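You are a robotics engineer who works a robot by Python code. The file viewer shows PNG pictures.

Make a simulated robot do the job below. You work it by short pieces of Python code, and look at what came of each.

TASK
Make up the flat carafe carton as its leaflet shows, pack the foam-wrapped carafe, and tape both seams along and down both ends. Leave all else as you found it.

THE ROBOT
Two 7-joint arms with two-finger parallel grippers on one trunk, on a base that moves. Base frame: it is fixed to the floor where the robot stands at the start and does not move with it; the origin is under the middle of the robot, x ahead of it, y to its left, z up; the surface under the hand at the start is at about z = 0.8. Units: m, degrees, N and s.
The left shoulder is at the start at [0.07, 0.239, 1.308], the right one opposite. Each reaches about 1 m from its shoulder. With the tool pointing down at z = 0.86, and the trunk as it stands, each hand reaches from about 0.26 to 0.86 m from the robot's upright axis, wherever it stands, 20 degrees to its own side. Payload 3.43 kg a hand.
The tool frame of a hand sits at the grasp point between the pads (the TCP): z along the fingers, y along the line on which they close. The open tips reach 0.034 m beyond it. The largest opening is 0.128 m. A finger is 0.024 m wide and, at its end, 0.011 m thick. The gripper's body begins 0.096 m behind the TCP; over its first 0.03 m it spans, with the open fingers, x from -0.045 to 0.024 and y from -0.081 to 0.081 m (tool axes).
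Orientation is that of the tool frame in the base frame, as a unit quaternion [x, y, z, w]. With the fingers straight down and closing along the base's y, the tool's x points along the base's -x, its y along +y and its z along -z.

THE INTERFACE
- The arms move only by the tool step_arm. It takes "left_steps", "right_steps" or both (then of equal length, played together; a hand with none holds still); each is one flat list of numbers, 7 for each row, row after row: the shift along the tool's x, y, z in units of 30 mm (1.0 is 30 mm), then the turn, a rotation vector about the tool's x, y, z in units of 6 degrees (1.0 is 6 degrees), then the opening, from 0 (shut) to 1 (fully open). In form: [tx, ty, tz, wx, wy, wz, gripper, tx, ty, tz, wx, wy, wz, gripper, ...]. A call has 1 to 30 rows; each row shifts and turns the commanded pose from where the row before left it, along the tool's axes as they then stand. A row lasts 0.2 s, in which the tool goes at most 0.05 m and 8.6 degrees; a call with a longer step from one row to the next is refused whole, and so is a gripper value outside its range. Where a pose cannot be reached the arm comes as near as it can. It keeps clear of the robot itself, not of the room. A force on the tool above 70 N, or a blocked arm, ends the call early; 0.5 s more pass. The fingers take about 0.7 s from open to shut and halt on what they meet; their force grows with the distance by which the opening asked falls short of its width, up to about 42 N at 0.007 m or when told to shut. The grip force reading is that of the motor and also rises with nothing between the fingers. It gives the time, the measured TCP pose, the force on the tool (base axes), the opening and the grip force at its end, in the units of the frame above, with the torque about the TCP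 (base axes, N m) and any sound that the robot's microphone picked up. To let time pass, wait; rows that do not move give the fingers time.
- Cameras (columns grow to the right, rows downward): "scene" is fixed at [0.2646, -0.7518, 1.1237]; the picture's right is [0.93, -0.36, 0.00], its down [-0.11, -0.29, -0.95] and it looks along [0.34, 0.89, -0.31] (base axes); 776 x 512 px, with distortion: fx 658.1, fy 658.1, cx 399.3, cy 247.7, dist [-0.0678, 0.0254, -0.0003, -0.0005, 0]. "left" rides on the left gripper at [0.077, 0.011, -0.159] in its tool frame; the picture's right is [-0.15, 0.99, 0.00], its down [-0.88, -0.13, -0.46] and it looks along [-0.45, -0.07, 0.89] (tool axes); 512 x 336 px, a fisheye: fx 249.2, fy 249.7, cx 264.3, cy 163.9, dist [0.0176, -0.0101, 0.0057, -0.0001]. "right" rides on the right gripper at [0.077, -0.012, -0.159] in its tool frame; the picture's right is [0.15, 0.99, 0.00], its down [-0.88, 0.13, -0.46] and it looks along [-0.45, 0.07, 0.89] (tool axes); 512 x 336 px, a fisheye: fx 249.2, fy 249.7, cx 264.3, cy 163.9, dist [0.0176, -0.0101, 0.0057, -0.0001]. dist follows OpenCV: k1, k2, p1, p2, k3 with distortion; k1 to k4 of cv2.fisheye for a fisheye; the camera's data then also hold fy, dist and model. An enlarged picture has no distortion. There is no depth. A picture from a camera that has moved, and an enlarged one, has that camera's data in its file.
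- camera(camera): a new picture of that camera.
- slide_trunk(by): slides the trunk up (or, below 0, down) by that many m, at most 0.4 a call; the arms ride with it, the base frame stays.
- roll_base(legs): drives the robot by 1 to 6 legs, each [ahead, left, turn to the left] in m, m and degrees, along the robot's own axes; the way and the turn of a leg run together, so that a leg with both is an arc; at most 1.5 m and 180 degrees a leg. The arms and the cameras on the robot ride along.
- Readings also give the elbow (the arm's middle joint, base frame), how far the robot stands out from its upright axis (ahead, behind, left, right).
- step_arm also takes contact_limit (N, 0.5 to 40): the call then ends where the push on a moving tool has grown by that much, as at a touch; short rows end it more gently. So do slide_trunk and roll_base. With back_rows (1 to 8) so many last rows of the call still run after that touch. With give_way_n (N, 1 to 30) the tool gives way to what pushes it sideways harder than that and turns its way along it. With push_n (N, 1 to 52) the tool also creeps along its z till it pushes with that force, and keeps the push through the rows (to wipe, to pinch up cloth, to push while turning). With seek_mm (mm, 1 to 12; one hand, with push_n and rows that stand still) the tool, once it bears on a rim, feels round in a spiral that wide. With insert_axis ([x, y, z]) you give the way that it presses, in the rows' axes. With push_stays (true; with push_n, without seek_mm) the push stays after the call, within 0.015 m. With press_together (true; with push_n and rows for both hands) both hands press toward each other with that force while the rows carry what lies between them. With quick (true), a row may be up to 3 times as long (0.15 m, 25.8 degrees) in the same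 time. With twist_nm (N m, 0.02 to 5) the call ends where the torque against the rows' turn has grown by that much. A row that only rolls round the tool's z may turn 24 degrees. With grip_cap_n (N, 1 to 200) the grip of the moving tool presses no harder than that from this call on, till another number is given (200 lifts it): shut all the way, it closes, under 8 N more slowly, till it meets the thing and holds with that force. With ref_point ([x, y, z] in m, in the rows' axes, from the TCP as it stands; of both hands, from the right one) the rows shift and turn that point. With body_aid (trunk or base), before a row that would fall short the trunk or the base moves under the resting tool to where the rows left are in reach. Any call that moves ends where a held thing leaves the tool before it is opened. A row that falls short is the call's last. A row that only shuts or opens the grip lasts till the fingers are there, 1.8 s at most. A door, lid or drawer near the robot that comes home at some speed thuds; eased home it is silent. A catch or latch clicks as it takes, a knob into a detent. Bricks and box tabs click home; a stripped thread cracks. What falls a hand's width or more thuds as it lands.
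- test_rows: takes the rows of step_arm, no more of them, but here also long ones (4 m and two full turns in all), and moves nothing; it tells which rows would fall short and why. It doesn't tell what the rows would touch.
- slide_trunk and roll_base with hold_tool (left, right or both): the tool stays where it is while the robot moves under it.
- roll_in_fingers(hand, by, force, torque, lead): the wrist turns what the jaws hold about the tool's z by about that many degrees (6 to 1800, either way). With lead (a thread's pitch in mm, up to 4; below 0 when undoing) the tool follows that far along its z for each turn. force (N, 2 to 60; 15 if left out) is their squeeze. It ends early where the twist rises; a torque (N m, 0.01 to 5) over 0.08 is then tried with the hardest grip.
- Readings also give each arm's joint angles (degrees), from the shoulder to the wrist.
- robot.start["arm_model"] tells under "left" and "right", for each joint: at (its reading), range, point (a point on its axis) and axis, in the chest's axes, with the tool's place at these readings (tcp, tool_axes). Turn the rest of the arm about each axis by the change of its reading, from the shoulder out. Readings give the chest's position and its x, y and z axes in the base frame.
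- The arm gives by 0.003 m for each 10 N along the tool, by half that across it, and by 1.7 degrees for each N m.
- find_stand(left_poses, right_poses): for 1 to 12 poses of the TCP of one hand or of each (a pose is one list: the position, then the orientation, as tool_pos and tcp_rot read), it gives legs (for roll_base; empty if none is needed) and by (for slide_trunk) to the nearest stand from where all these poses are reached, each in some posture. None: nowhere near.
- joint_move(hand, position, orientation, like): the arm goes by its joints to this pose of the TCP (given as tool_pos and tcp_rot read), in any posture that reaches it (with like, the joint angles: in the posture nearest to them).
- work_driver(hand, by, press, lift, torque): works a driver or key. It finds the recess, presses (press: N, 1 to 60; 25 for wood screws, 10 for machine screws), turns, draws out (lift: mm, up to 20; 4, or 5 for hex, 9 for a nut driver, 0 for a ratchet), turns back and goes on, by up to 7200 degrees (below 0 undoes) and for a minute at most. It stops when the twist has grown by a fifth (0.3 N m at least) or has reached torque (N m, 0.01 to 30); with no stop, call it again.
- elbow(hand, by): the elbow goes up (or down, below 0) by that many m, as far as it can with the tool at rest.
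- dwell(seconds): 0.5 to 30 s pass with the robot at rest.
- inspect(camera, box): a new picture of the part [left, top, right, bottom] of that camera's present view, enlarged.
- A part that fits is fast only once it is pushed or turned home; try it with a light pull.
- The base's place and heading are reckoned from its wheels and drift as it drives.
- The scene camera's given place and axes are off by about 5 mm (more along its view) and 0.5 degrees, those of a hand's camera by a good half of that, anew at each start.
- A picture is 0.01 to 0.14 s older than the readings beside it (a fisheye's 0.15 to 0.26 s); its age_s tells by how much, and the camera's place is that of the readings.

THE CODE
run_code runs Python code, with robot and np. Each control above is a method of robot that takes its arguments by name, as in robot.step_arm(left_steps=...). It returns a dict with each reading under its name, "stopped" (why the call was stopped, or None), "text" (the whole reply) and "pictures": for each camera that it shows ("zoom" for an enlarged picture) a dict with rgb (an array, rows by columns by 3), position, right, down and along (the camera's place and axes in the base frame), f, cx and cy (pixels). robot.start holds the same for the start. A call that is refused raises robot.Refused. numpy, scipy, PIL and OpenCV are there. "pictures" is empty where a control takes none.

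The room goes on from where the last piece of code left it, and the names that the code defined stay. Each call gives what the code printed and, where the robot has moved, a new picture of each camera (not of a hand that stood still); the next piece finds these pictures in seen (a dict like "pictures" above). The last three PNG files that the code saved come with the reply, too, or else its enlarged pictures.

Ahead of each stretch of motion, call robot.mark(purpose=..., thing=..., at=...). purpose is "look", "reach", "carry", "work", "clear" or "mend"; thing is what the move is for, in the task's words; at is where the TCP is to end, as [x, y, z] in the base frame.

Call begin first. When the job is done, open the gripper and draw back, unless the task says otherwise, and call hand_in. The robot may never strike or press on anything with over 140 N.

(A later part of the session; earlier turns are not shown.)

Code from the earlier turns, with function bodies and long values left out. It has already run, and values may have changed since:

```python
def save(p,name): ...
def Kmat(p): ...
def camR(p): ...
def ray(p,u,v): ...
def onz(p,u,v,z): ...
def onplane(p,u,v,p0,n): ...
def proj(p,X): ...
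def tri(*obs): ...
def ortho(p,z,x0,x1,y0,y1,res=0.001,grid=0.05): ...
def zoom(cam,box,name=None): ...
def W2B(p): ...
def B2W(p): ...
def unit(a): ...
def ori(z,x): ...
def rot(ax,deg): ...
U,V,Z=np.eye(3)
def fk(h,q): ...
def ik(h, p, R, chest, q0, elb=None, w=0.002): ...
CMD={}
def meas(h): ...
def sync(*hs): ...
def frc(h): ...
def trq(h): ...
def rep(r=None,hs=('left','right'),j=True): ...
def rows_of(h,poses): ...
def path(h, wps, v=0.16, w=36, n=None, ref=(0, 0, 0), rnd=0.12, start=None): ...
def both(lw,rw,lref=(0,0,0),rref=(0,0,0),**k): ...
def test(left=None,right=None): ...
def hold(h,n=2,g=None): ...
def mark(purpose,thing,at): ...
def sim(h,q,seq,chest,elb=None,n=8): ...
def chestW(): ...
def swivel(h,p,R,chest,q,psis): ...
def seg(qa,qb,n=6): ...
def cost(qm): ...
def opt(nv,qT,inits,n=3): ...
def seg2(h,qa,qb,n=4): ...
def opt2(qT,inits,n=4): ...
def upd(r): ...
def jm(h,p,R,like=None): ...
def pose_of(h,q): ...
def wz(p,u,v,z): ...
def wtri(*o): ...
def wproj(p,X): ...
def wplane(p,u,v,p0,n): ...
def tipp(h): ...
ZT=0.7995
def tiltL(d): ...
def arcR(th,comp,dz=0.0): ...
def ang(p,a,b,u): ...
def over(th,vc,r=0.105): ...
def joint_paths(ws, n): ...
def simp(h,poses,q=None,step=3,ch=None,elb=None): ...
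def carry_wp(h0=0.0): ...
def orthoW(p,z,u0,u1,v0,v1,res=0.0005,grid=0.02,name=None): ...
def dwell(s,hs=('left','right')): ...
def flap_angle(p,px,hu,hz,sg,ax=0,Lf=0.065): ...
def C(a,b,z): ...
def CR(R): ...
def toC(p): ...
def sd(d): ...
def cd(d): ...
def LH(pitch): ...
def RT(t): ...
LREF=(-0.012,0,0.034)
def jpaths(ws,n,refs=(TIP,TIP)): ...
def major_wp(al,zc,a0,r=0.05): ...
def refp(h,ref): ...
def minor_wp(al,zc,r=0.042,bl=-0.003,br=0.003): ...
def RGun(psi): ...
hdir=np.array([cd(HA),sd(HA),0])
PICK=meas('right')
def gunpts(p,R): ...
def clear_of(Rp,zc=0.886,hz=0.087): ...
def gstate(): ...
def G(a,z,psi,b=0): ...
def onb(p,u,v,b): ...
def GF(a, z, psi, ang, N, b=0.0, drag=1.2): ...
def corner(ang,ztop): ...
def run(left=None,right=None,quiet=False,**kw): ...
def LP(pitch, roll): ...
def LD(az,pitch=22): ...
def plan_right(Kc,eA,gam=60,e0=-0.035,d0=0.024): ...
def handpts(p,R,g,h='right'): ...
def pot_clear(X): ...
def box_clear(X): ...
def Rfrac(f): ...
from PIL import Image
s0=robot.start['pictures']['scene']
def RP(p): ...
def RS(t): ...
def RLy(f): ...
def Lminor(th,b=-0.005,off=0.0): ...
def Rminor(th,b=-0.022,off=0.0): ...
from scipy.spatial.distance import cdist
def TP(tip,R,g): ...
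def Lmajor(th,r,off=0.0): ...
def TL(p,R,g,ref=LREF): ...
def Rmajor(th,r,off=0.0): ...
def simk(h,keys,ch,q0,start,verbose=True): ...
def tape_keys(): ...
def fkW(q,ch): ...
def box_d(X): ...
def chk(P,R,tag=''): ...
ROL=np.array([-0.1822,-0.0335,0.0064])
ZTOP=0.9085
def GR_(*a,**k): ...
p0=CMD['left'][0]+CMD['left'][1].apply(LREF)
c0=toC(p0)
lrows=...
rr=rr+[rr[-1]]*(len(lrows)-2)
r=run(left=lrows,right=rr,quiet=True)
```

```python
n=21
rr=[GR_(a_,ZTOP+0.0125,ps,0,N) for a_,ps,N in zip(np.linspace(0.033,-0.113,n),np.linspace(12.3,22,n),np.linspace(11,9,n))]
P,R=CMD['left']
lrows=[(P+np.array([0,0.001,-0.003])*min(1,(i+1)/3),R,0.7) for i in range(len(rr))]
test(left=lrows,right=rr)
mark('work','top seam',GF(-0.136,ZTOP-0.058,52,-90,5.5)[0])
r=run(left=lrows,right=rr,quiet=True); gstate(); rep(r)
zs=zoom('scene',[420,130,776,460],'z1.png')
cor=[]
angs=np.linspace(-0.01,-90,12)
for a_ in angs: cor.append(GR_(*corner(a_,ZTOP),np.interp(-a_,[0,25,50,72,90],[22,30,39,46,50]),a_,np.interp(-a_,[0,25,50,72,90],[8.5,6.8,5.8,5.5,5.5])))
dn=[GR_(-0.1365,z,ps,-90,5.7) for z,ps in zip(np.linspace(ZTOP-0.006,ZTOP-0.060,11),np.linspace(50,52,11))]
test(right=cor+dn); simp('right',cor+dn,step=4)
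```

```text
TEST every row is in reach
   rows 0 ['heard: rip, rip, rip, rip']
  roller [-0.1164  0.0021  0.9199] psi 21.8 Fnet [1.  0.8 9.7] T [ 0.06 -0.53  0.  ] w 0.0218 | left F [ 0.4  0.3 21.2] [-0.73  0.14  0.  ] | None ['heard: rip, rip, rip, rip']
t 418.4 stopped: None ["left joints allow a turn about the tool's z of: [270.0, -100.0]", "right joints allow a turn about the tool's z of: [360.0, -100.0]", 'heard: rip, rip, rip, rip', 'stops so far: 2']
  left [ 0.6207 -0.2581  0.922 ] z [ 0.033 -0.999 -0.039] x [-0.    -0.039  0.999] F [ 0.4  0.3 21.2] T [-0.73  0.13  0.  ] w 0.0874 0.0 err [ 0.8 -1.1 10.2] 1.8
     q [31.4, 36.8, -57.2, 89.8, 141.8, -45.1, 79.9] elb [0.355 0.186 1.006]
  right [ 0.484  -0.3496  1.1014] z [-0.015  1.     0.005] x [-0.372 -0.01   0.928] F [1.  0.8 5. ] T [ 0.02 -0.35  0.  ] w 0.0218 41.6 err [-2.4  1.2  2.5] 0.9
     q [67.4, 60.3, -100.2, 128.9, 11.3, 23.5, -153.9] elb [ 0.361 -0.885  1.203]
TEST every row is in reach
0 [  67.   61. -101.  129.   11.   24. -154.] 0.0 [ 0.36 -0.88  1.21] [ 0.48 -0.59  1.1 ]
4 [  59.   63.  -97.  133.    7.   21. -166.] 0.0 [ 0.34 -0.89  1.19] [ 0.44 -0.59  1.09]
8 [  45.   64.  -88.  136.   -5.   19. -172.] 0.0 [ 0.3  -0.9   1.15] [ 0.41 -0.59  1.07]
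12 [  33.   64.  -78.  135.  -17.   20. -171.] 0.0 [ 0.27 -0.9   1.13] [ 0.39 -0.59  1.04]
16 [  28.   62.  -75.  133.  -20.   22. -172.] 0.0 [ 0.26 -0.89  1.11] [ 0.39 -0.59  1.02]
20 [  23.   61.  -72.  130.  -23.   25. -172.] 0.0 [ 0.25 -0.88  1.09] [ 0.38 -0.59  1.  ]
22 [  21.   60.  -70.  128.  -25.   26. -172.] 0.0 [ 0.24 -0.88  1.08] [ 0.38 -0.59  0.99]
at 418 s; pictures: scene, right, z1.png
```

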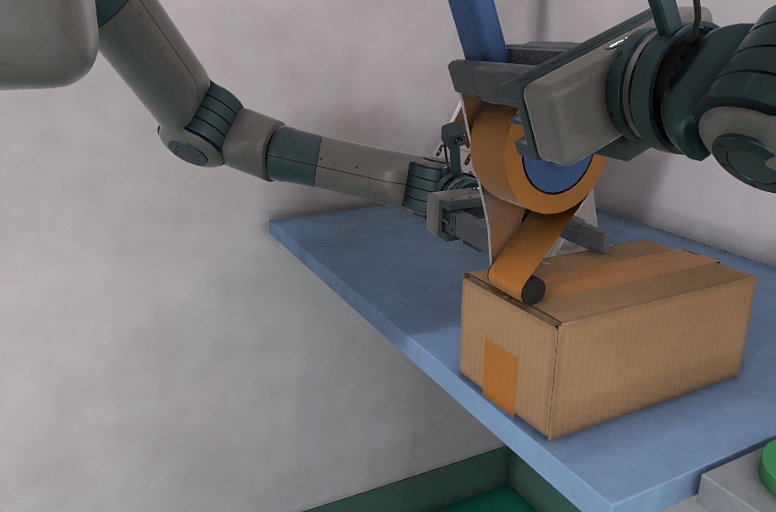

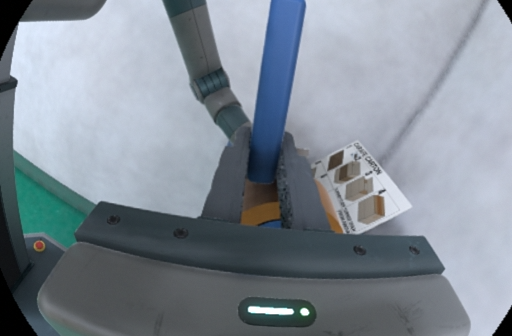

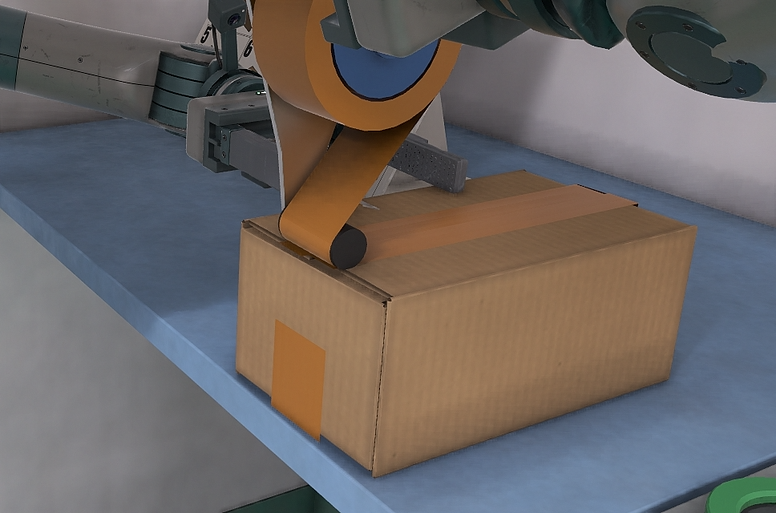

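```python
cor=[GR_(-0.117,ZTOP+0.0125,22.3,0,9)]
for a_ in np.linspace(-0.01,-90,13):
    ca,cz=corner(a_,ZTOP)
    cor.append(GR_(ca+0.001,cz,np.interp(-a_,[0,25,50,72,90],[23,30,39,46,50]),a_,np.interp(-a_,[0,25,50,72,90],[8.7,7,6,5.7,5.7])))
cor.append(GR_(-0.1355,ZTOP-0.008,50.5,-90,5.7))
r=run(right=cor,quiet=True); gstate(); rep(r,hs=('right',))
Fn=frc('right')
if -9<Fn[0]<-3.8 and 'snap' not in r['text']:
    dn=[GR_(-0.1355,z,ps,-90,5.7) for z,ps in zip(np.linspace(ZTOP-0.012,ZTOP-0.060,10),np.linspace(50.6,52,10))]
    r=run(right=dn,quiet=True); gstate(); rep(r,hs=('right',))
zs=zoom('scene',[400,180,700,460],'z1.png')
zl=zoom('left',[250,60,512,300],'z2.png')
```

```text
rows 0 ['heard: rip']
  roller [-0.1388  0.0007  0.8984] psi 50.0 Fnet [-6.2  0.8  1.2] T [0.01 0.67 0.09] w 0.0218 | left F [-0.4  0.6 21.3] [-0.73  0.17 -0.02] | None ['heard: rip']
t 422.0 stopped: None ["right joints allow a turn about the tool's z of: [360.0, -50.0]", 'heard: rip', 'stops so far: 2']
  right [ 0.3802 -0.3527  1.0411] z [-0.018  1.     0.004] x [-0.766 -0.017  0.643] F [-6.3  0.7 -3.5] T [-0.06  0.95  0.09] w 0.0218 42.5 err [-4.4 -0.1 -0.7] 1.7
     q [28.0, 62.8, -72.6, 136.0, -25.3, 21.0, -162.4] elb [ 0.258 -0.895  1.112]
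   rows 0 ['heard: rip, snap, rip']
  roller [-0.1382 -0.0007  0.8479] psi 51.8 Fnet [-6.8 -0.8  1.9] T [0.04 0.66 0.11] w 0.0218 | left F [-0.  -0.2 19.6] [-0.7   0.18  0.02] | None ['heard: rip, snap, rip']
t 424.5 stopped: None ["right joints allow a turn about the tool's z of: [360.0, -40.0]", 'heard: rip, snap, rip', 'stops so far: 2']
  right [ 0.3766 -0.3544  0.9869] z [-0.023  1.     0.002] x [-0.786 -0.019  0.618] F [-6.8 -1.  -2.8] T [-0.03  0.95  0.11] w 0.0218 42.4 err [-4.4 -1.8  0.3] 1.4
     q [9.4, 56.7, -55.3, 128.8, -41.1, 30.7, -155.0] elb [ 0.207 -0.871  1.05 ]
at 424 s; pictures: scene, right, z1.png, z2.png
```

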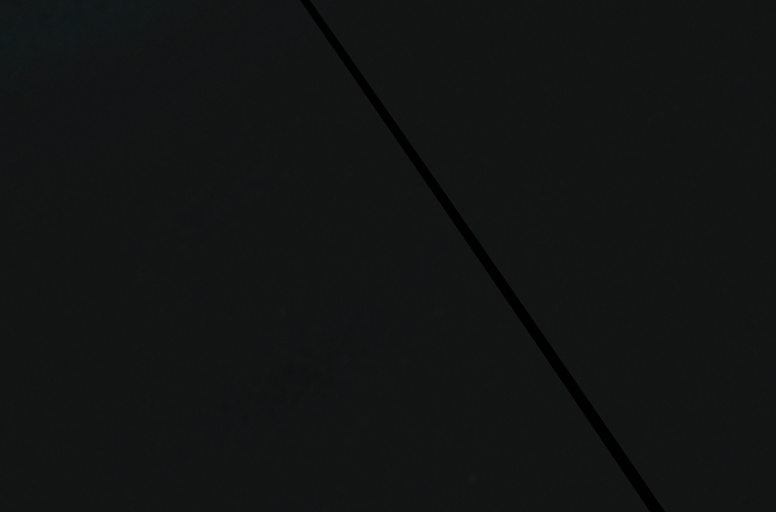

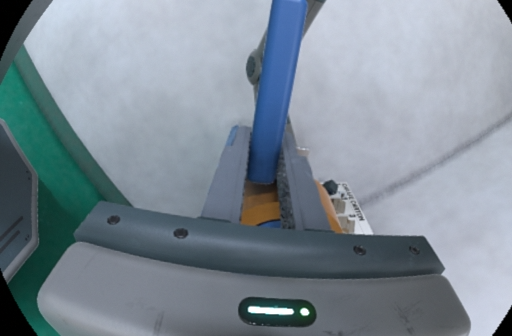

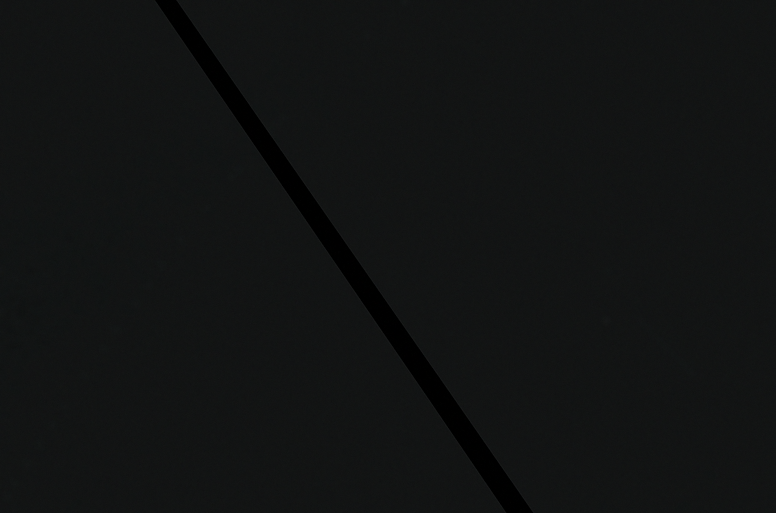

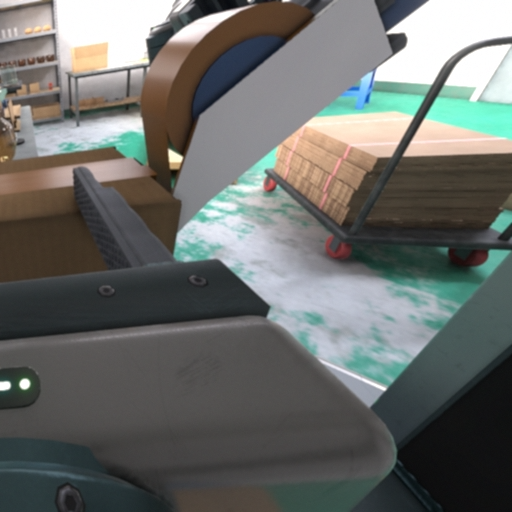

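```python
cut=[GR_(-0.1355,ZTOP-0.060,ps,-90,5.0) for ps in (49,45,41,37,34,33)]
r=run(right=cut,quiet=True); gstate()
print('snap' in r['text'])
if 'snap' in r['text']:
    mark('carry','tape gun',PICK[0])
    rr=path('right',[GR_(-0.17,ZTOP-0.055,32,-90,0,drag=0),GR_(-0.165,ZTOP+0.02,24,-90,0,drag=0),GR_(-0.13,ZTOP+0.06,18,-90,0,drag=0)],v=0.12)
    test(right=rr)
    r=run(right=rr,quiet=True); gstate()
    zs=zoom('scene',[420,200,776,460],'z1.png')
    zs2=zoom('scene',[450,260,600,440],'z2.png')
```

```text
rows 0 ['heard: snap']
  roller [-0.1419 -0.0002  0.8487] psi 32.7 Fnet [-11.   -1.5   4. ] T [-0.1  1.   0.2] w 0.0218 | left F [ 0.3  0.1 21.2] [-0.72  0.14  0.04] | None ['heard: snap']
True
TEST every row is in reach
  roller [-0.1299  0.0004  0.9692] psi 18.2 Fnet [ 0.4 -0.3  0.7] T [ 0.01 -0.02  0.03] w 0.0218 | left F [-0.8 -1.  21.5] [-0.69  0.05 -0.01] | None []
at 429 s; pictures: scene, right, z1.png, z2.png
```

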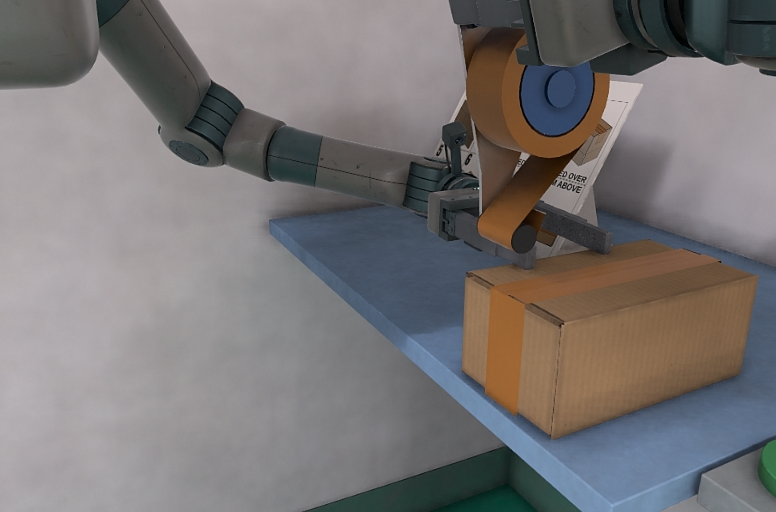

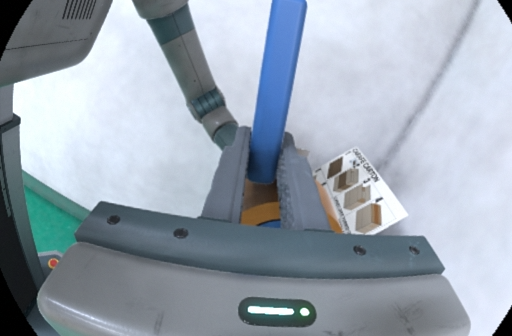

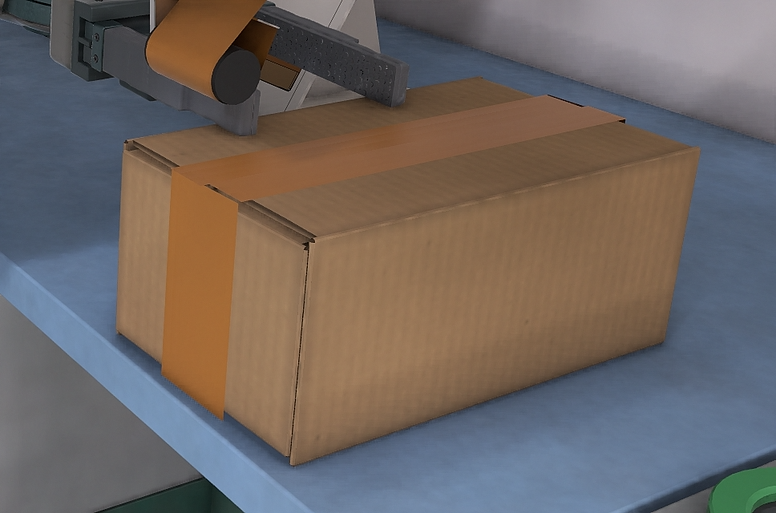

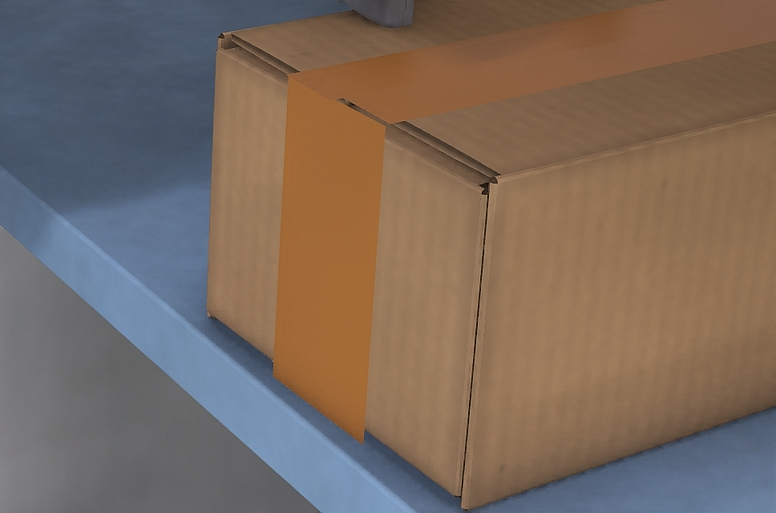

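```python
P,R=CMD['left']
lrows=path('left',[(P+[0,0.003,0.045],R,0.7),(np.array([0.45,-0.255,1.0]),LH(10),0.9)],v=0.13)
rr=path('right',[GR_(0.03,ZTOP+0.065,0,0,0,drag=0)],n=len(lrows))
test(left=lrows,right=rr); simp('left',lrows,step=4)
print([round(float(cdist(handpts(a[0],a[1],a[2],'left'),np.r_[gunpts(b[0],b[1]),handpts(b[0],b[1],0.17)]).min()),3) for a,b in zip(lrows,rr)])
```

```text
TEST every row is in reach
0 [ 32.  36. -58.  89. 140. -45.  82.] 0.0 [0.35 0.18 1.01] [ 0.61 -0.02  0.94]
4 [ 33.  44. -61. 105. 135. -36.  91.] 0.0 [0.34 0.23 1.04] [ 0.56 -0.02  0.99]
8 [ 33.  52. -68. 124. 124. -23. 102.] 0.0 [0.31 0.27 1.07] [ 0.47 -0.02  1.03]
10 [ 35.  55. -73. 128. 120. -20. 107.] 0.0 [0.31 0.28 1.09] [ 0.45 -0.02  1.04]
[0.058, 0.04, 0.025, 0.025, 0.04, 0.026, 0.033, 0.061, 0.097, 0.126, 0.138]
at 429 s; pictures: scene
```

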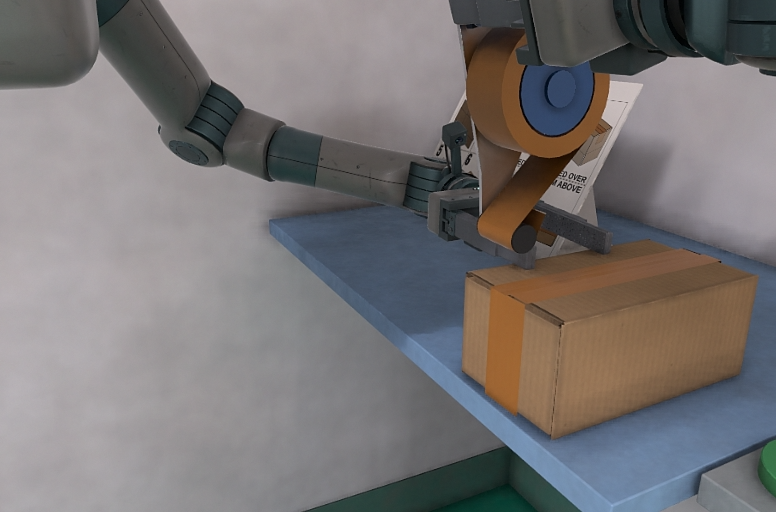

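```python
lrows=path('left',[(P+[0,0.004,0.022],R,0.7),(P+[-0.02,0.016,0.05],R,0.75),(np.array([0.47,-0.255,0.99]),LH(12),0.95)],v=0.12)
rr=path('right',[GR_(0.04,ZTOP+0.065,0,0,0,b=-0.02,drag=0)],n=len(lrows))
test(left=lrows,right=rr)
r=run(left=lrows,right=rr)
zs=zoom('scene',[420,200,776,460],'z1.png')
```

```text
TEST every row is in reach
t 432.8 stopped: None ["left joints allow a turn about the tool's z of: [290.0, -100.0]", "right joints allow a turn about the tool's z of: [310.0, -110.0]", 'stops so far: 2']
  left [ 0.471  -0.2565  0.9898] z [ 0.023 -0.979 -0.204] x [ 0.004 -0.204  0.979] F [0.5 0.2 0. ] T [0.01 0.02 0.03] w 0.12 0.0 err [ 1.  -1.5 -0.2] 0.4
     q [39.2, 54.7, -76.5, 127.1, 119.3, -18.1, 107.9] elb [0.331 0.285 1.096]
  right [ 0.7098 -0.3667  1.1572] z [-0.016  1.     0.   ] x [0. 0. 1.] F [-0.6  0.3 -4.3] T [-0.04  0.1  -0.04] w 0.0218 42.4 err [-1.1  0.2  1.5] 0.1
     q [61.7, 44.4, -67.8, 91.4, -21.5, 48.7, -87.7] elb [ 0.441 -0.808  1.158]
at 433 s; pictures: scene, right, left, z1.png
```

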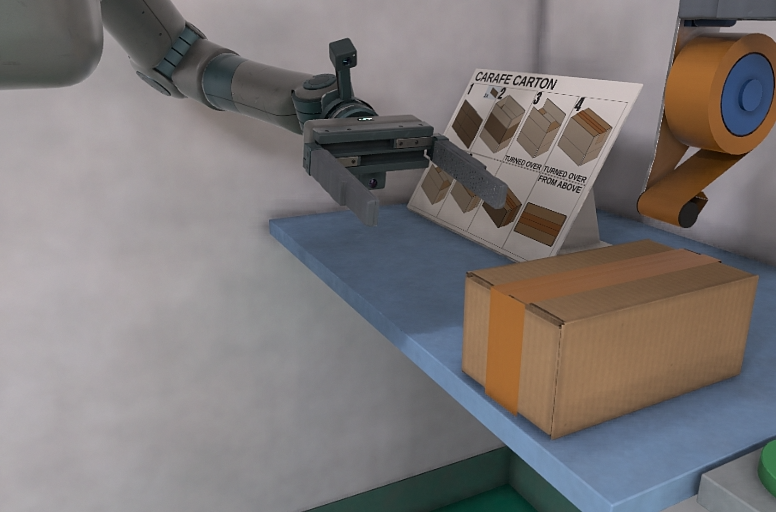

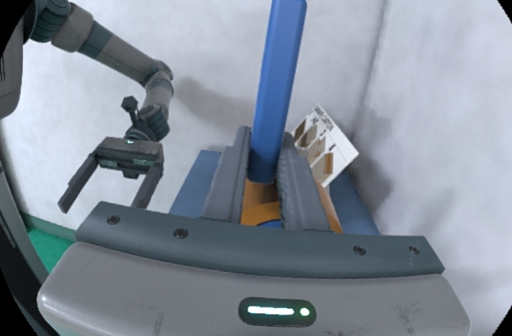

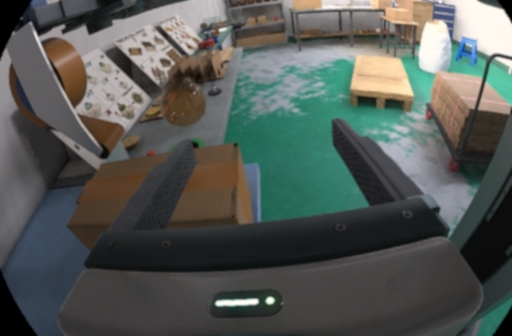

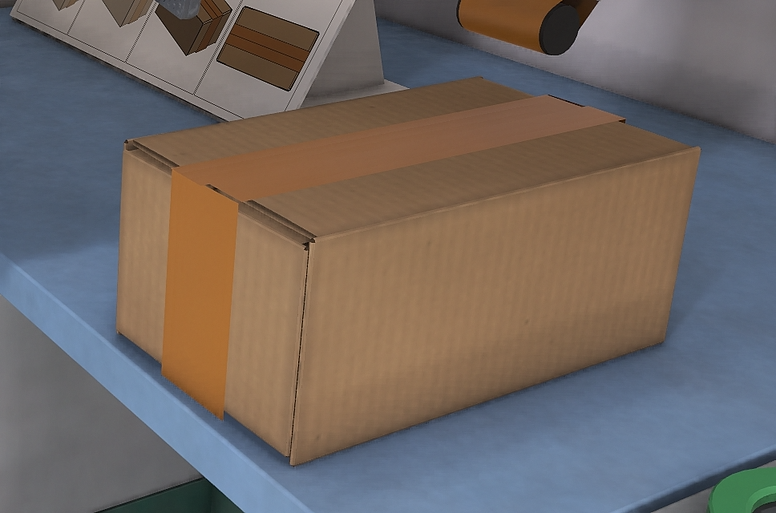

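```python
HOME=np.array([0.917,-0.203,0.8385])
mark('carry','tape gun',HOME)
r=robot.roll_base(legs=[[0.135,0.0,0]]); upd(r); rep(r); print(chestW())
sync('left','right')
CF={'o':np.array([0.639,-0.3418,0]),'yaw':1.0}
Lh=handpts(*meas('left'),0.95,'left')
rr=path('right',[(np.array([0.925,-0.29,1.11]),ori([.35,.68,-.62],[.8,.1,.55]),0.0),(np.array([0.922,-0.208,0.985]),ori([.04,.04,-1],hdir),0.0),(HOME+[0,0,0.085],PICK[1],0.0)],v=0.14,w=32)
print(len(rr))
for a in rr[1::2]: chk(a[0],a[1])
test(right=rr+[(HOME,PICK[1],0.0)]); simp('right',rr+[(HOME,PICK[1],0.0)],step=4)
```

```text
t 434.6 stopped: None ['stops so far: 2']
  left [ 0.6099 -0.2578  0.99  ] z [ 0.024 -0.979 -0.203] x [ 0.007 -0.203  0.979] F [-0.  -0.5 -0.2] T [ 0.01 -0.03 -0.01] w 0.12 0.1 err [0. 0. 0.] 0.0
     q [39.2, 54.6, -76.4, 127.1, 119.4, -18.1, 107.8] elb [0.468 0.283 1.098]
  right [ 0.8478 -0.3672  1.1545] z [-0.019  1.     0.001] x [-0.001 -0.001  1.   ] F [-0.6  0.2 -4. ] T [-0.07  0.08 -0.01] w 0.0218 41.9 err [0. 0. 0.] 0.0
     q [61.7, 44.3, -67.8, 91.3, -21.5, 48.7, -87.7] elb [ 0.578 -0.805  1.159]
[ 0.2226 -0.2883  1.3028]
23
 [ 0.855 -0.36   1.15 ] rol [ 0.807 -0.359  0.971] umax 0.931 vmax -0.318 zmin 0.957 carton 0.063 left 0.122 pot 0.197
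 [ 0.869 -0.346  1.142] rol [ 0.793 -0.353  0.973] umax 0.935 vmax -0.298 zmin 0.957 carton 0.056 left 0.109 pot 0.212
 [ 0.883 -0.332  1.134] rol [ 0.781 -0.341  0.98 ] umax 0.936 vmax -0.282 zmin 0.960 carton 0.055 left 0.097 pot 0.238
 [ 0.897 -0.318  1.126] rol [ 0.771 -0.326  0.99 ] umax 0.968 vmax -0.269 zmin 0.968 carton 0.060 left 0.087 pot 0.264
 [ 0.91  -0.305  1.118] rol [ 0.765 -0.305  1.004] umax 0.998 vmax -0.260 zmin 0.979 carton 0.069 left 0.072 pot 0.288
 [ 0.923 -0.29   1.109] rol [ 0.763 -0.282  1.018] umax 1.023 vmax -0.250 zmin 0.986 carton 0.081 left 0.069 pot 0.300
 [ 0.924 -0.27   1.079] rol [ 0.755 -0.272  1.005] umax 1.028 vmax -0.230 zmin 0.971 carton 0.065 left 0.059 pot 0.300
 [ 0.923 -0.249  1.047] rol [ 0.747 -0.261  0.991] umax 1.029 vmax -0.207 zmin 0.958 carton 0.052 left 0.046 pot 0.304
 [ 0.923 -0.227  1.015] rol [ 0.742 -0.247  0.98 ] umax 1.028 vmax -0.173 zmin 0.949 carton 0.044 left 0.038 pot 0.316
 [ 0.921 -0.208  0.979] rol [ 0.738 -0.23   0.965] umax 1.027 vmax -0.135 zmin 0.936 carton 0.041 left 0.042 pot 0.321
 [ 0.918 -0.204  0.932] rol [ 0.734 -0.225  0.924] umax 1.029 vmax -0.127 zmin 0.895 carton 0.035 left 0.047 pot 0.320
TEST every row is in reach
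0 [ 61.  44. -68.  91. -22.  48. -86.] 0.0 [ 0.58 -0.81  1.16] [ 0.85 -0.6   1.16]
4 [ 75.  46. -86.  98. -27.  26. -61.] 0.0 [ 0.6  -0.81  1.22] [ 0.83 -0.56  1.19]
8 [ 100.   37. -118.  101.  -24.    8.  -33.] 0.0 [ 0.64 -0.76  1.35] [ 0.82 -0.51  1.23]
12 [ 116.   17. -141.   95.  -10.    7.  -13.] 0.0 [ 0.67 -0.63  1.47] [ 0.85 -0.43  1.26]
16 [ 115.   -2. -147.   79.  -30.   28.   21.] 0.0 [ 0.69 -0.49  1.46] [ 0.88 -0.31  1.25]
20 [ 101.  -15. -147.   54.  -37.   54.   27.] 0.0 [ 0.69 -0.4   1.36] [ 0.91 -0.21  1.19]
23 [  86.  -17. -147.   39.  -43.   55.   26.] 0.0 [ 0.69 -0.38  1.25] [ 0.92 -0.2   1.07]
at 435 s; pictures: scene, right, left
```

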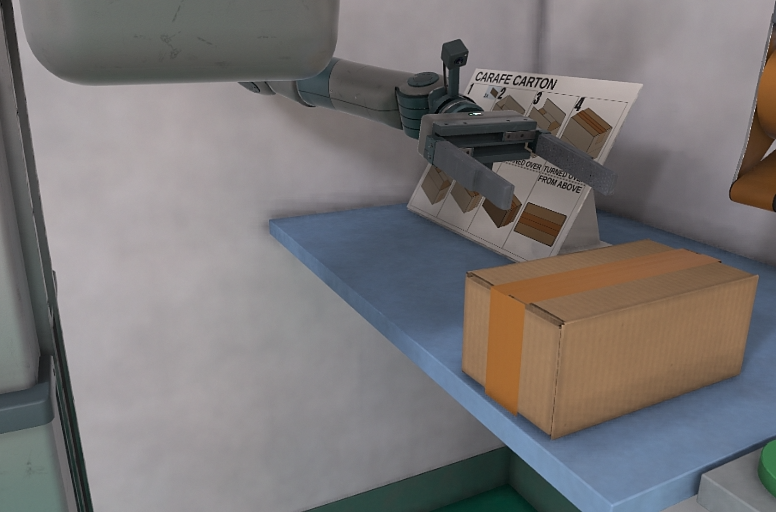

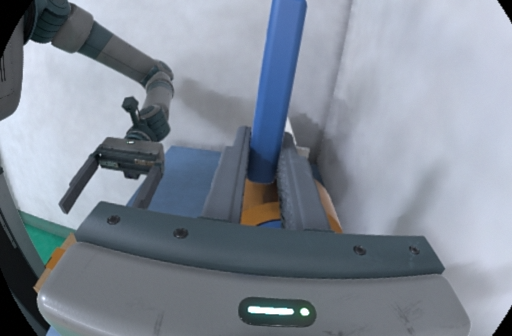

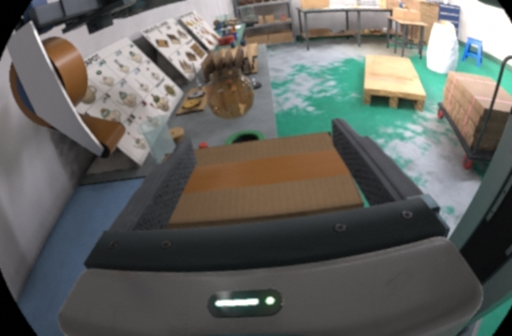

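```python
pp=dict(seen['right']); pp['position']=np.array(pp['position'])+W2B(np.array([-0.138,0.0005,0.0027]))
lc=wtri((seen['scene'],643,83),(pp,318,104)); print('leaflet top right',lc)
if lc[0][1]>-0.11:
    r=run(right=rr)
    pr=robot.camera(camera='right')['pictures']['right']
    zl=zoom('left',[0,120,200,320],'z1.png')
    print(refp('right',ROL))
```

```text
leaflet top right (array([ 0.789, -0.195,  1.119]), array([0.0481, 0.0481]))
at 435 s; pictures: none, as the robot has not moved
```

```python
lc=wtri((seen['scene'],643,83),(pp,359,153)); print('leaflet top right',lc)
lb=wz(seen['scene'],546,275,ZT); print('bottom right',lb)
edge=np.linspace(lb,lc[0],30)
dmin=min(cdist(np.r_[handpts(a[0],a[1],0.4),gunpts(a[0],a[1])],edge).min() for a in rr+[(HOME+[0,0,dz],PICK[1],0) for dz in (0.06,0.03,0)]); print(dmin)
if dmin>0.02 and lc[1].max()<0.01:
    r=run(right=rr)
    pr=robot.camera(camera='right')['pictures']['right']
    zl=zoom('left',[0,120,200,320],'z1.png')
    print(refp('right',ROL))
```

```text
leaflet top right (array([ 0.9106, -0.0945,  1.0649]), array([0.0029, 0.0029]))
bottom right [ 0.7698 -0.0874  0.7995]
0.034734299222892624
t 440.6 stopped: None ["right joints allow a turn about the tool's z of: [140.0, -210.0]", 'stops so far: 2']
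  right [ 0.9167 -0.2016  0.9261] z [ 0.006  0.001 -1.   ] x [0.955 0.296 0.006] F [ 1.5 -0.4 -3.4] T [ 0.2  -0.23  0.01] w 0.0218 42.0 err [-0.3  1.4  2.6] 0.3
     q [95.8, -12.2, -136.1, 51.7, -52.1, 58.6, 33.2] elb [ 0.702 -0.419  1.318]
[ 0.7328 -0.2236  0.9186]
at 441 s; pictures: scene, right, z1.png
```

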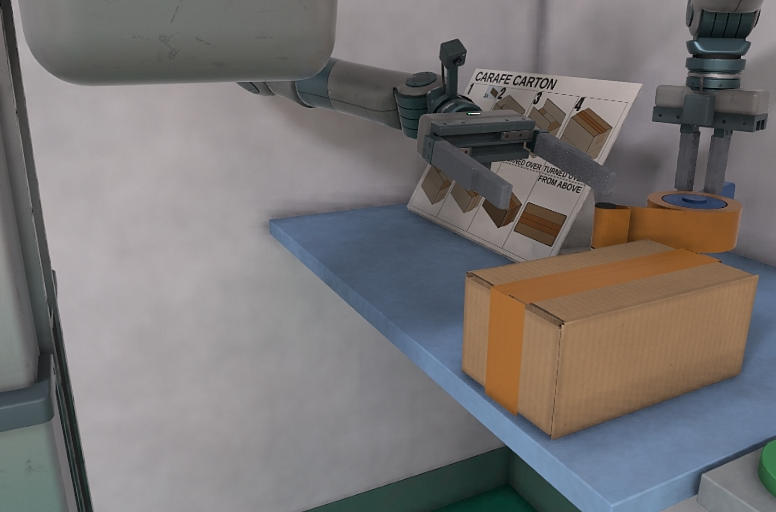

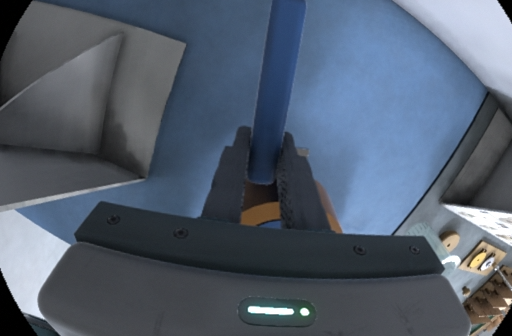

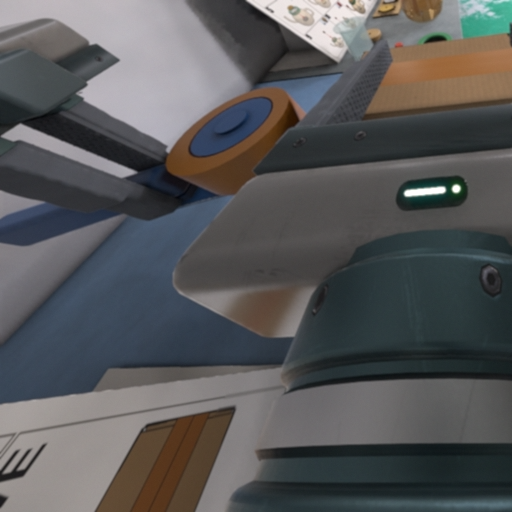

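```python
r=run(right=path('right',[(HOME+[0,-0.001,0.016],PICK[1],0.0)],v=0.08),quiet=True)
print(meas('right')[0],frc('right'),trq('right'))
r=run(right=path('right',[(HOME+[0,-0.001,-0.006],PICK[1],0.0)],v=0.02),contact_limit=4.5)
```

```text
[ 0.9184 -0.2029  0.8553] [-0.0671 -0.6968 -4.4   ] [ 0.1192 -0.2225 -0.03  ]
t 444.6 stopped: stopped in row 8 (right hand): the force on the tool changed by as much as was asked; the commanded pose now lies on the row's line, as far along as the tool got ["right joints allow a turn about the tool's z of: [140.0, -200.0]", 'stops so far: 2', "stopped in row 8 (right hand): the force on the tool changed by as much as was asked; the commanded pose now lies on the row's line, as far along as the tool got"]
  right [ 0.916  -0.2039  0.8397] z [ 0.001 -0.006 -1.   ] x [ 0.955  0.296 -0.001] F [-0.  -0.4 -2.9] T [ 0.17 -0.25  0.03] w 0.0218 42.0 err [-1.   0.1  7.2] 0.4
     q [80.5, -11.1, -121.2, 40.7, -73.5, 64.0, 33.1] elb [ 0.691 -0.421  1.219]
at 445 s; pictures: scene, right
```

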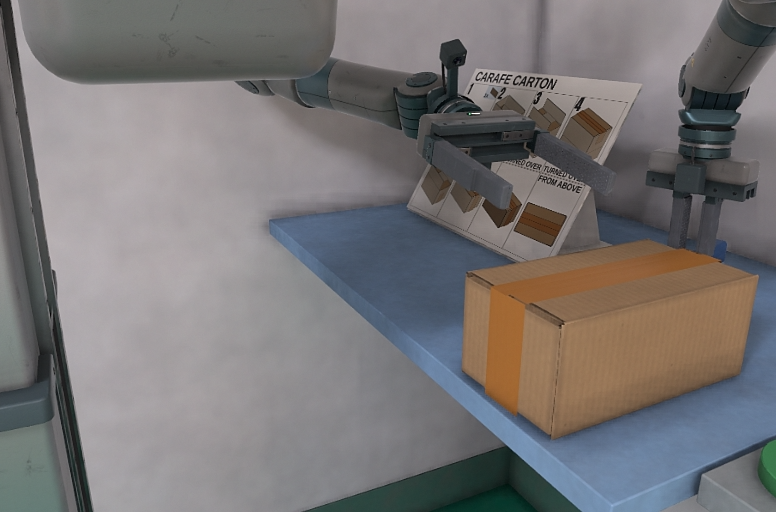

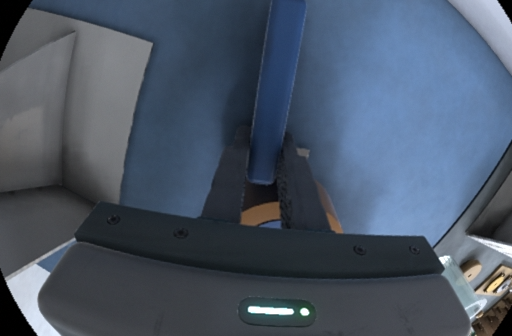

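```python
sync('right')
mark('clear','tape gun',[0.885,-0.31,1.03])
P,R=CMD['right']
rr=[(P-[0,0,0.001],R,g) for g in (0.0,0.2,0.33,0.33)]
rr=rr+path('right',[(P+[0,0,0.085],R,0.34),(np.array([0.885,-0.31,1.03]),rot(Z,-10)*R,1.0)],start=rr[-1],v=0.12)
test(right=rr)
r=run(right=rr)
pr=robot.camera(camera='right')['pictures']['right']
px=wproj(pr,np.array([C(0.124,b,z) for b in (-0.07,0.07) for z in (0.8,0.91)])); print(px)
c=px.mean(0); zr=zoom('right',[int(c[0]-70),int(c[1]-70),int(c[0]+70),int(c[1]+70)],'z1.png')
orthoW(pr,0.84,0.70,1.08,-0.36,-0.12,name='o1.png')
```

```text
TEST every row is in reach
t 448.5 stopped: None ["right joints allow a turn about the tool's z of: [130.0, -230.0]", 'stops so far: 2']
  right [ 0.8839 -0.3104  1.0307] z [ 0.004 -0.004 -1.   ] x [0.992 0.126 0.004] F [-0.8 -0.8  1. ] T [ 0.03 -0.   -0.02] w 0.1282 0.0 err [-1.1 -0.4  0.7] 0.3
     q [103.7, 9.6, -119.3, 79.5, -70.8, 66.9, 55.0] elb [ 0.703 -0.576  1.388]
[[297.9474 175.1634]
 [306.9776 213.1527]
 [221.3659 157.4085]
 [209.4731 192.4411]]
at 448 s; pictures: scene, right, z1.png, o1.png
```

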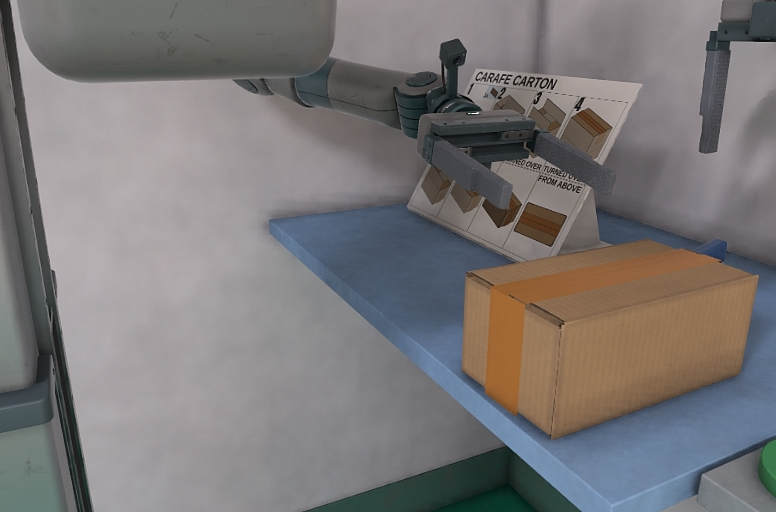

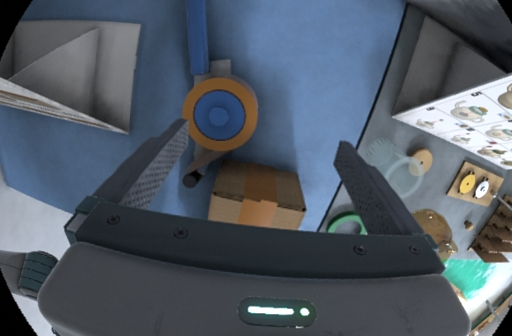

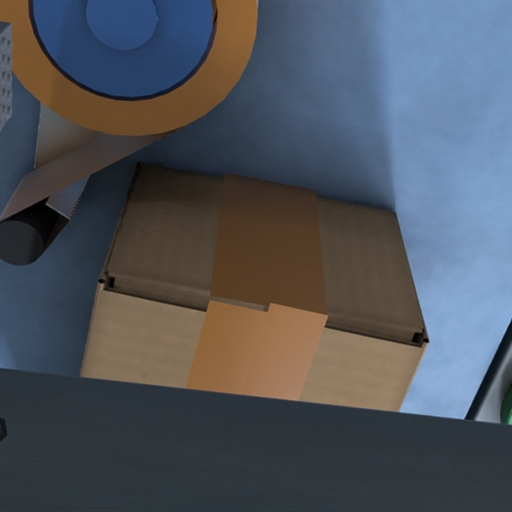

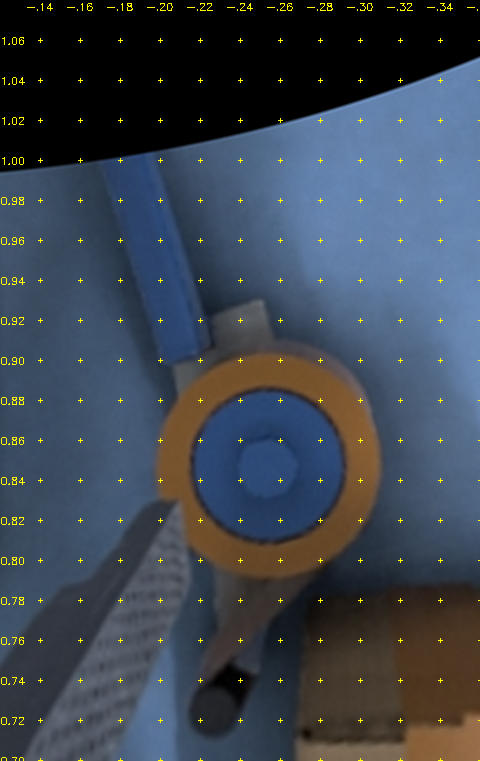

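```python
mark('clear','carton',[0.885,-0.31,1.14])
r=robot.slide_trunk(by=0.11); upd(r); rep(r)
p=robot.camera(camera='scene')['pictures']['scene']
Image.fromarray(np.vstack([np.asarray(s0['rgb']),np.asarray(p['rgb'])]).astype(np.uint8)).save('cmp.png')
zz=zoom('scene',[395,60,655,285],'z1.png')
pr=robot.camera(camera='right')['pictures']['right']
orthoW(robot.start['pictures']['right'],0.83,0.5,1.08,-0.75,0.0,res=0.001,grid=0.05,name='a.png')
orthoW(pr,0.83,0.5,1.08,-0.75,0.0,res=0.001,grid=0.05,name='b.png')
Image.fromarray(np.vstack([np.asarray(Image.open('a.png').convert('RGB')),np.asarray(Image.open('b.png').convert('RGB'))])).save('ab.png')
Image.open('cmp.png').save('cmp2.png'); Image.open('z1.png').save('leaf.png')
```

```text
t 450.5 stopped: None ['stops so far: 2']
  left [ 0.6087 -0.2556  1.102 ] z [ 0.024 -0.978 -0.205] x [ 0.005 -0.205  0.979] F [0.3 0.2 0.2] T [ 0.02  0.02 -0.01] w 0.12 0.1 err [0. 0. 0.] 0.0
     q [39.0, 54.7, -76.2, 127.3, 118.8, -18.2, 108.3] elb [0.468 0.281 1.206]
  right [ 0.8844 -0.3108  1.1394] z [ 0.002 -0.004 -1.   ] x [0.992 0.126 0.002] F [ 0.3 -0.3  0.9] T [-0.01  0.04 -0.01] w 0.1282 0.2 err [0. 0. 0.] 0.0
     q [104.0, 9.5, -119.5, 79.5, -70.4, 66.8, 54.8] elb [ 0.703 -0.573  1.501]
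at 450 s; pictures: scene, right, left, ab.png, cmp2.png, leaf.png
```

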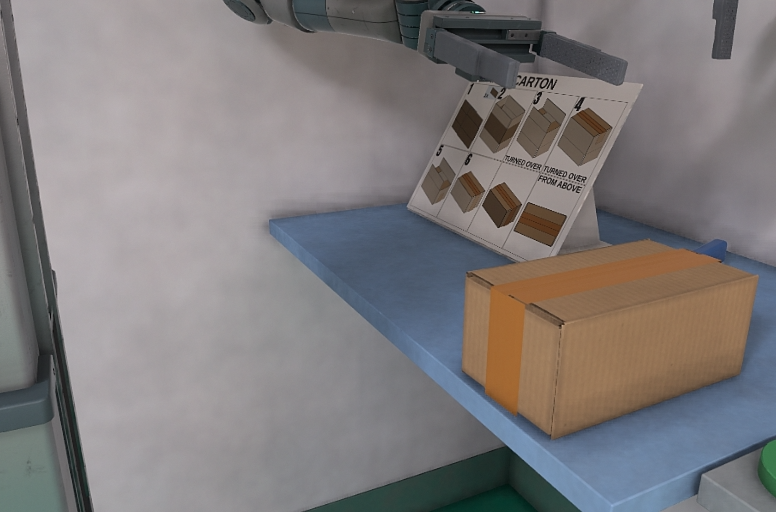

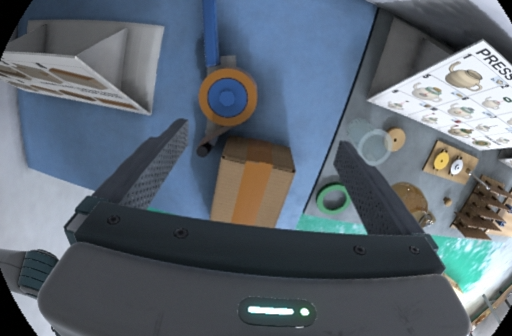

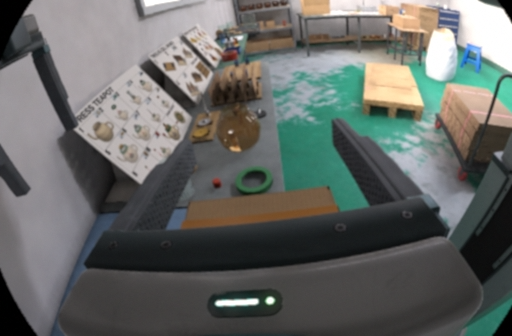

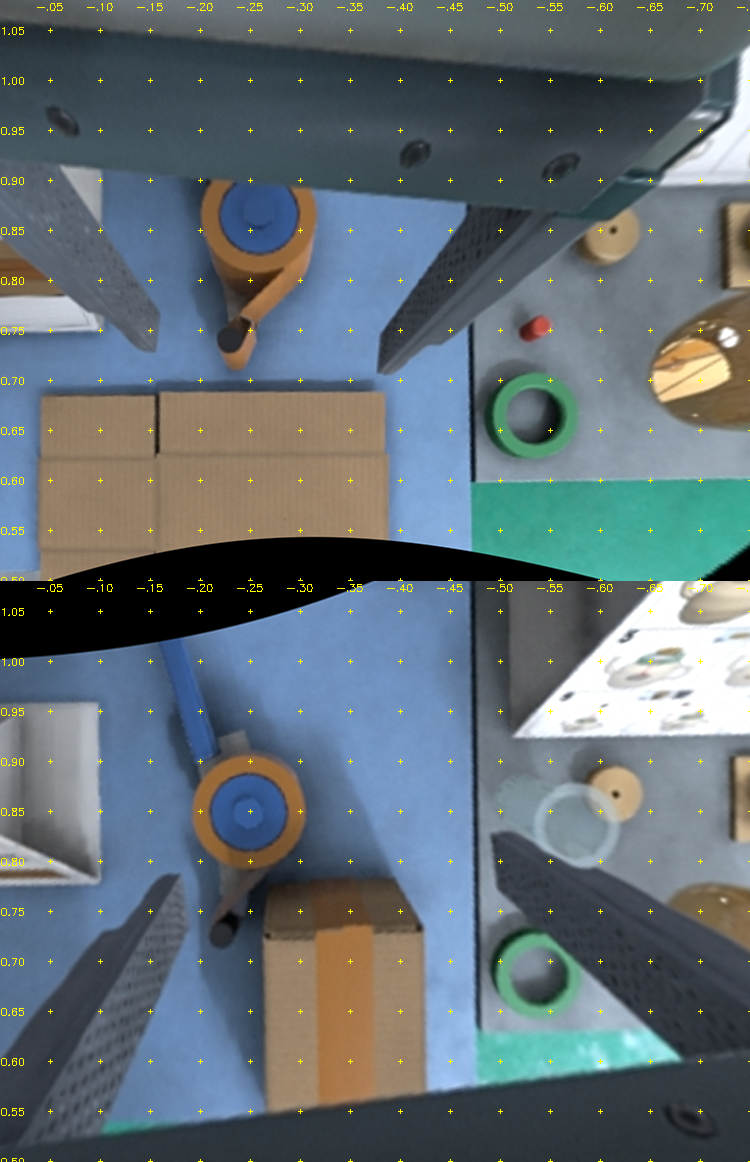

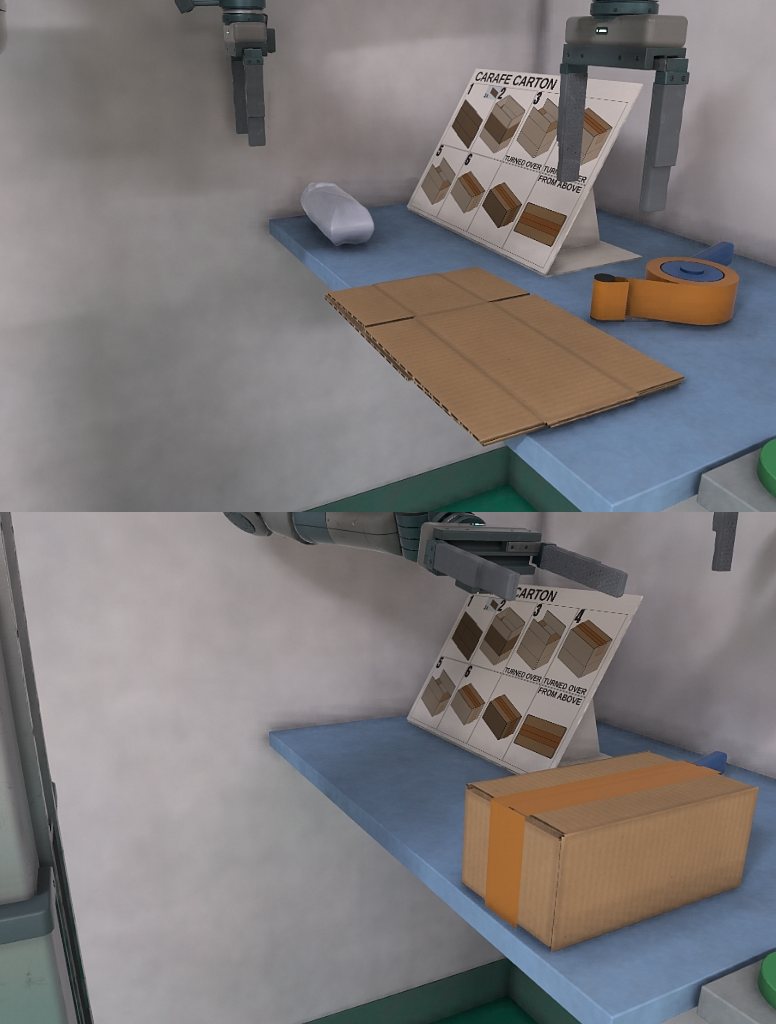

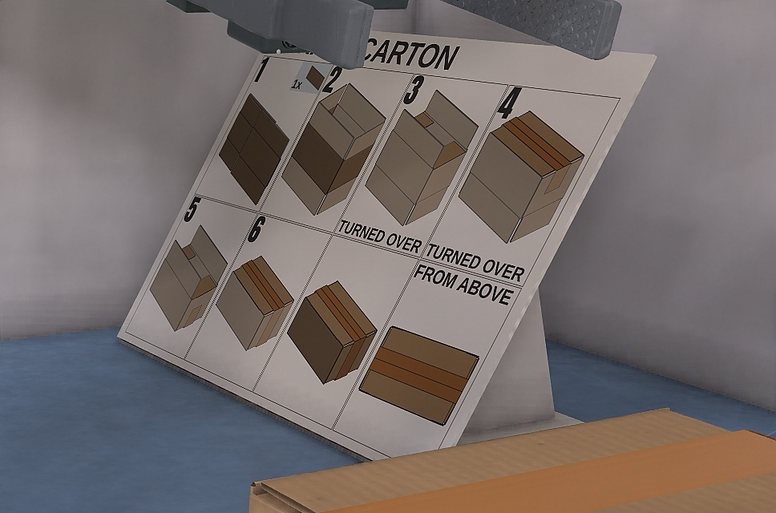

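Request:
hand_in()

```text
Handed in.
```

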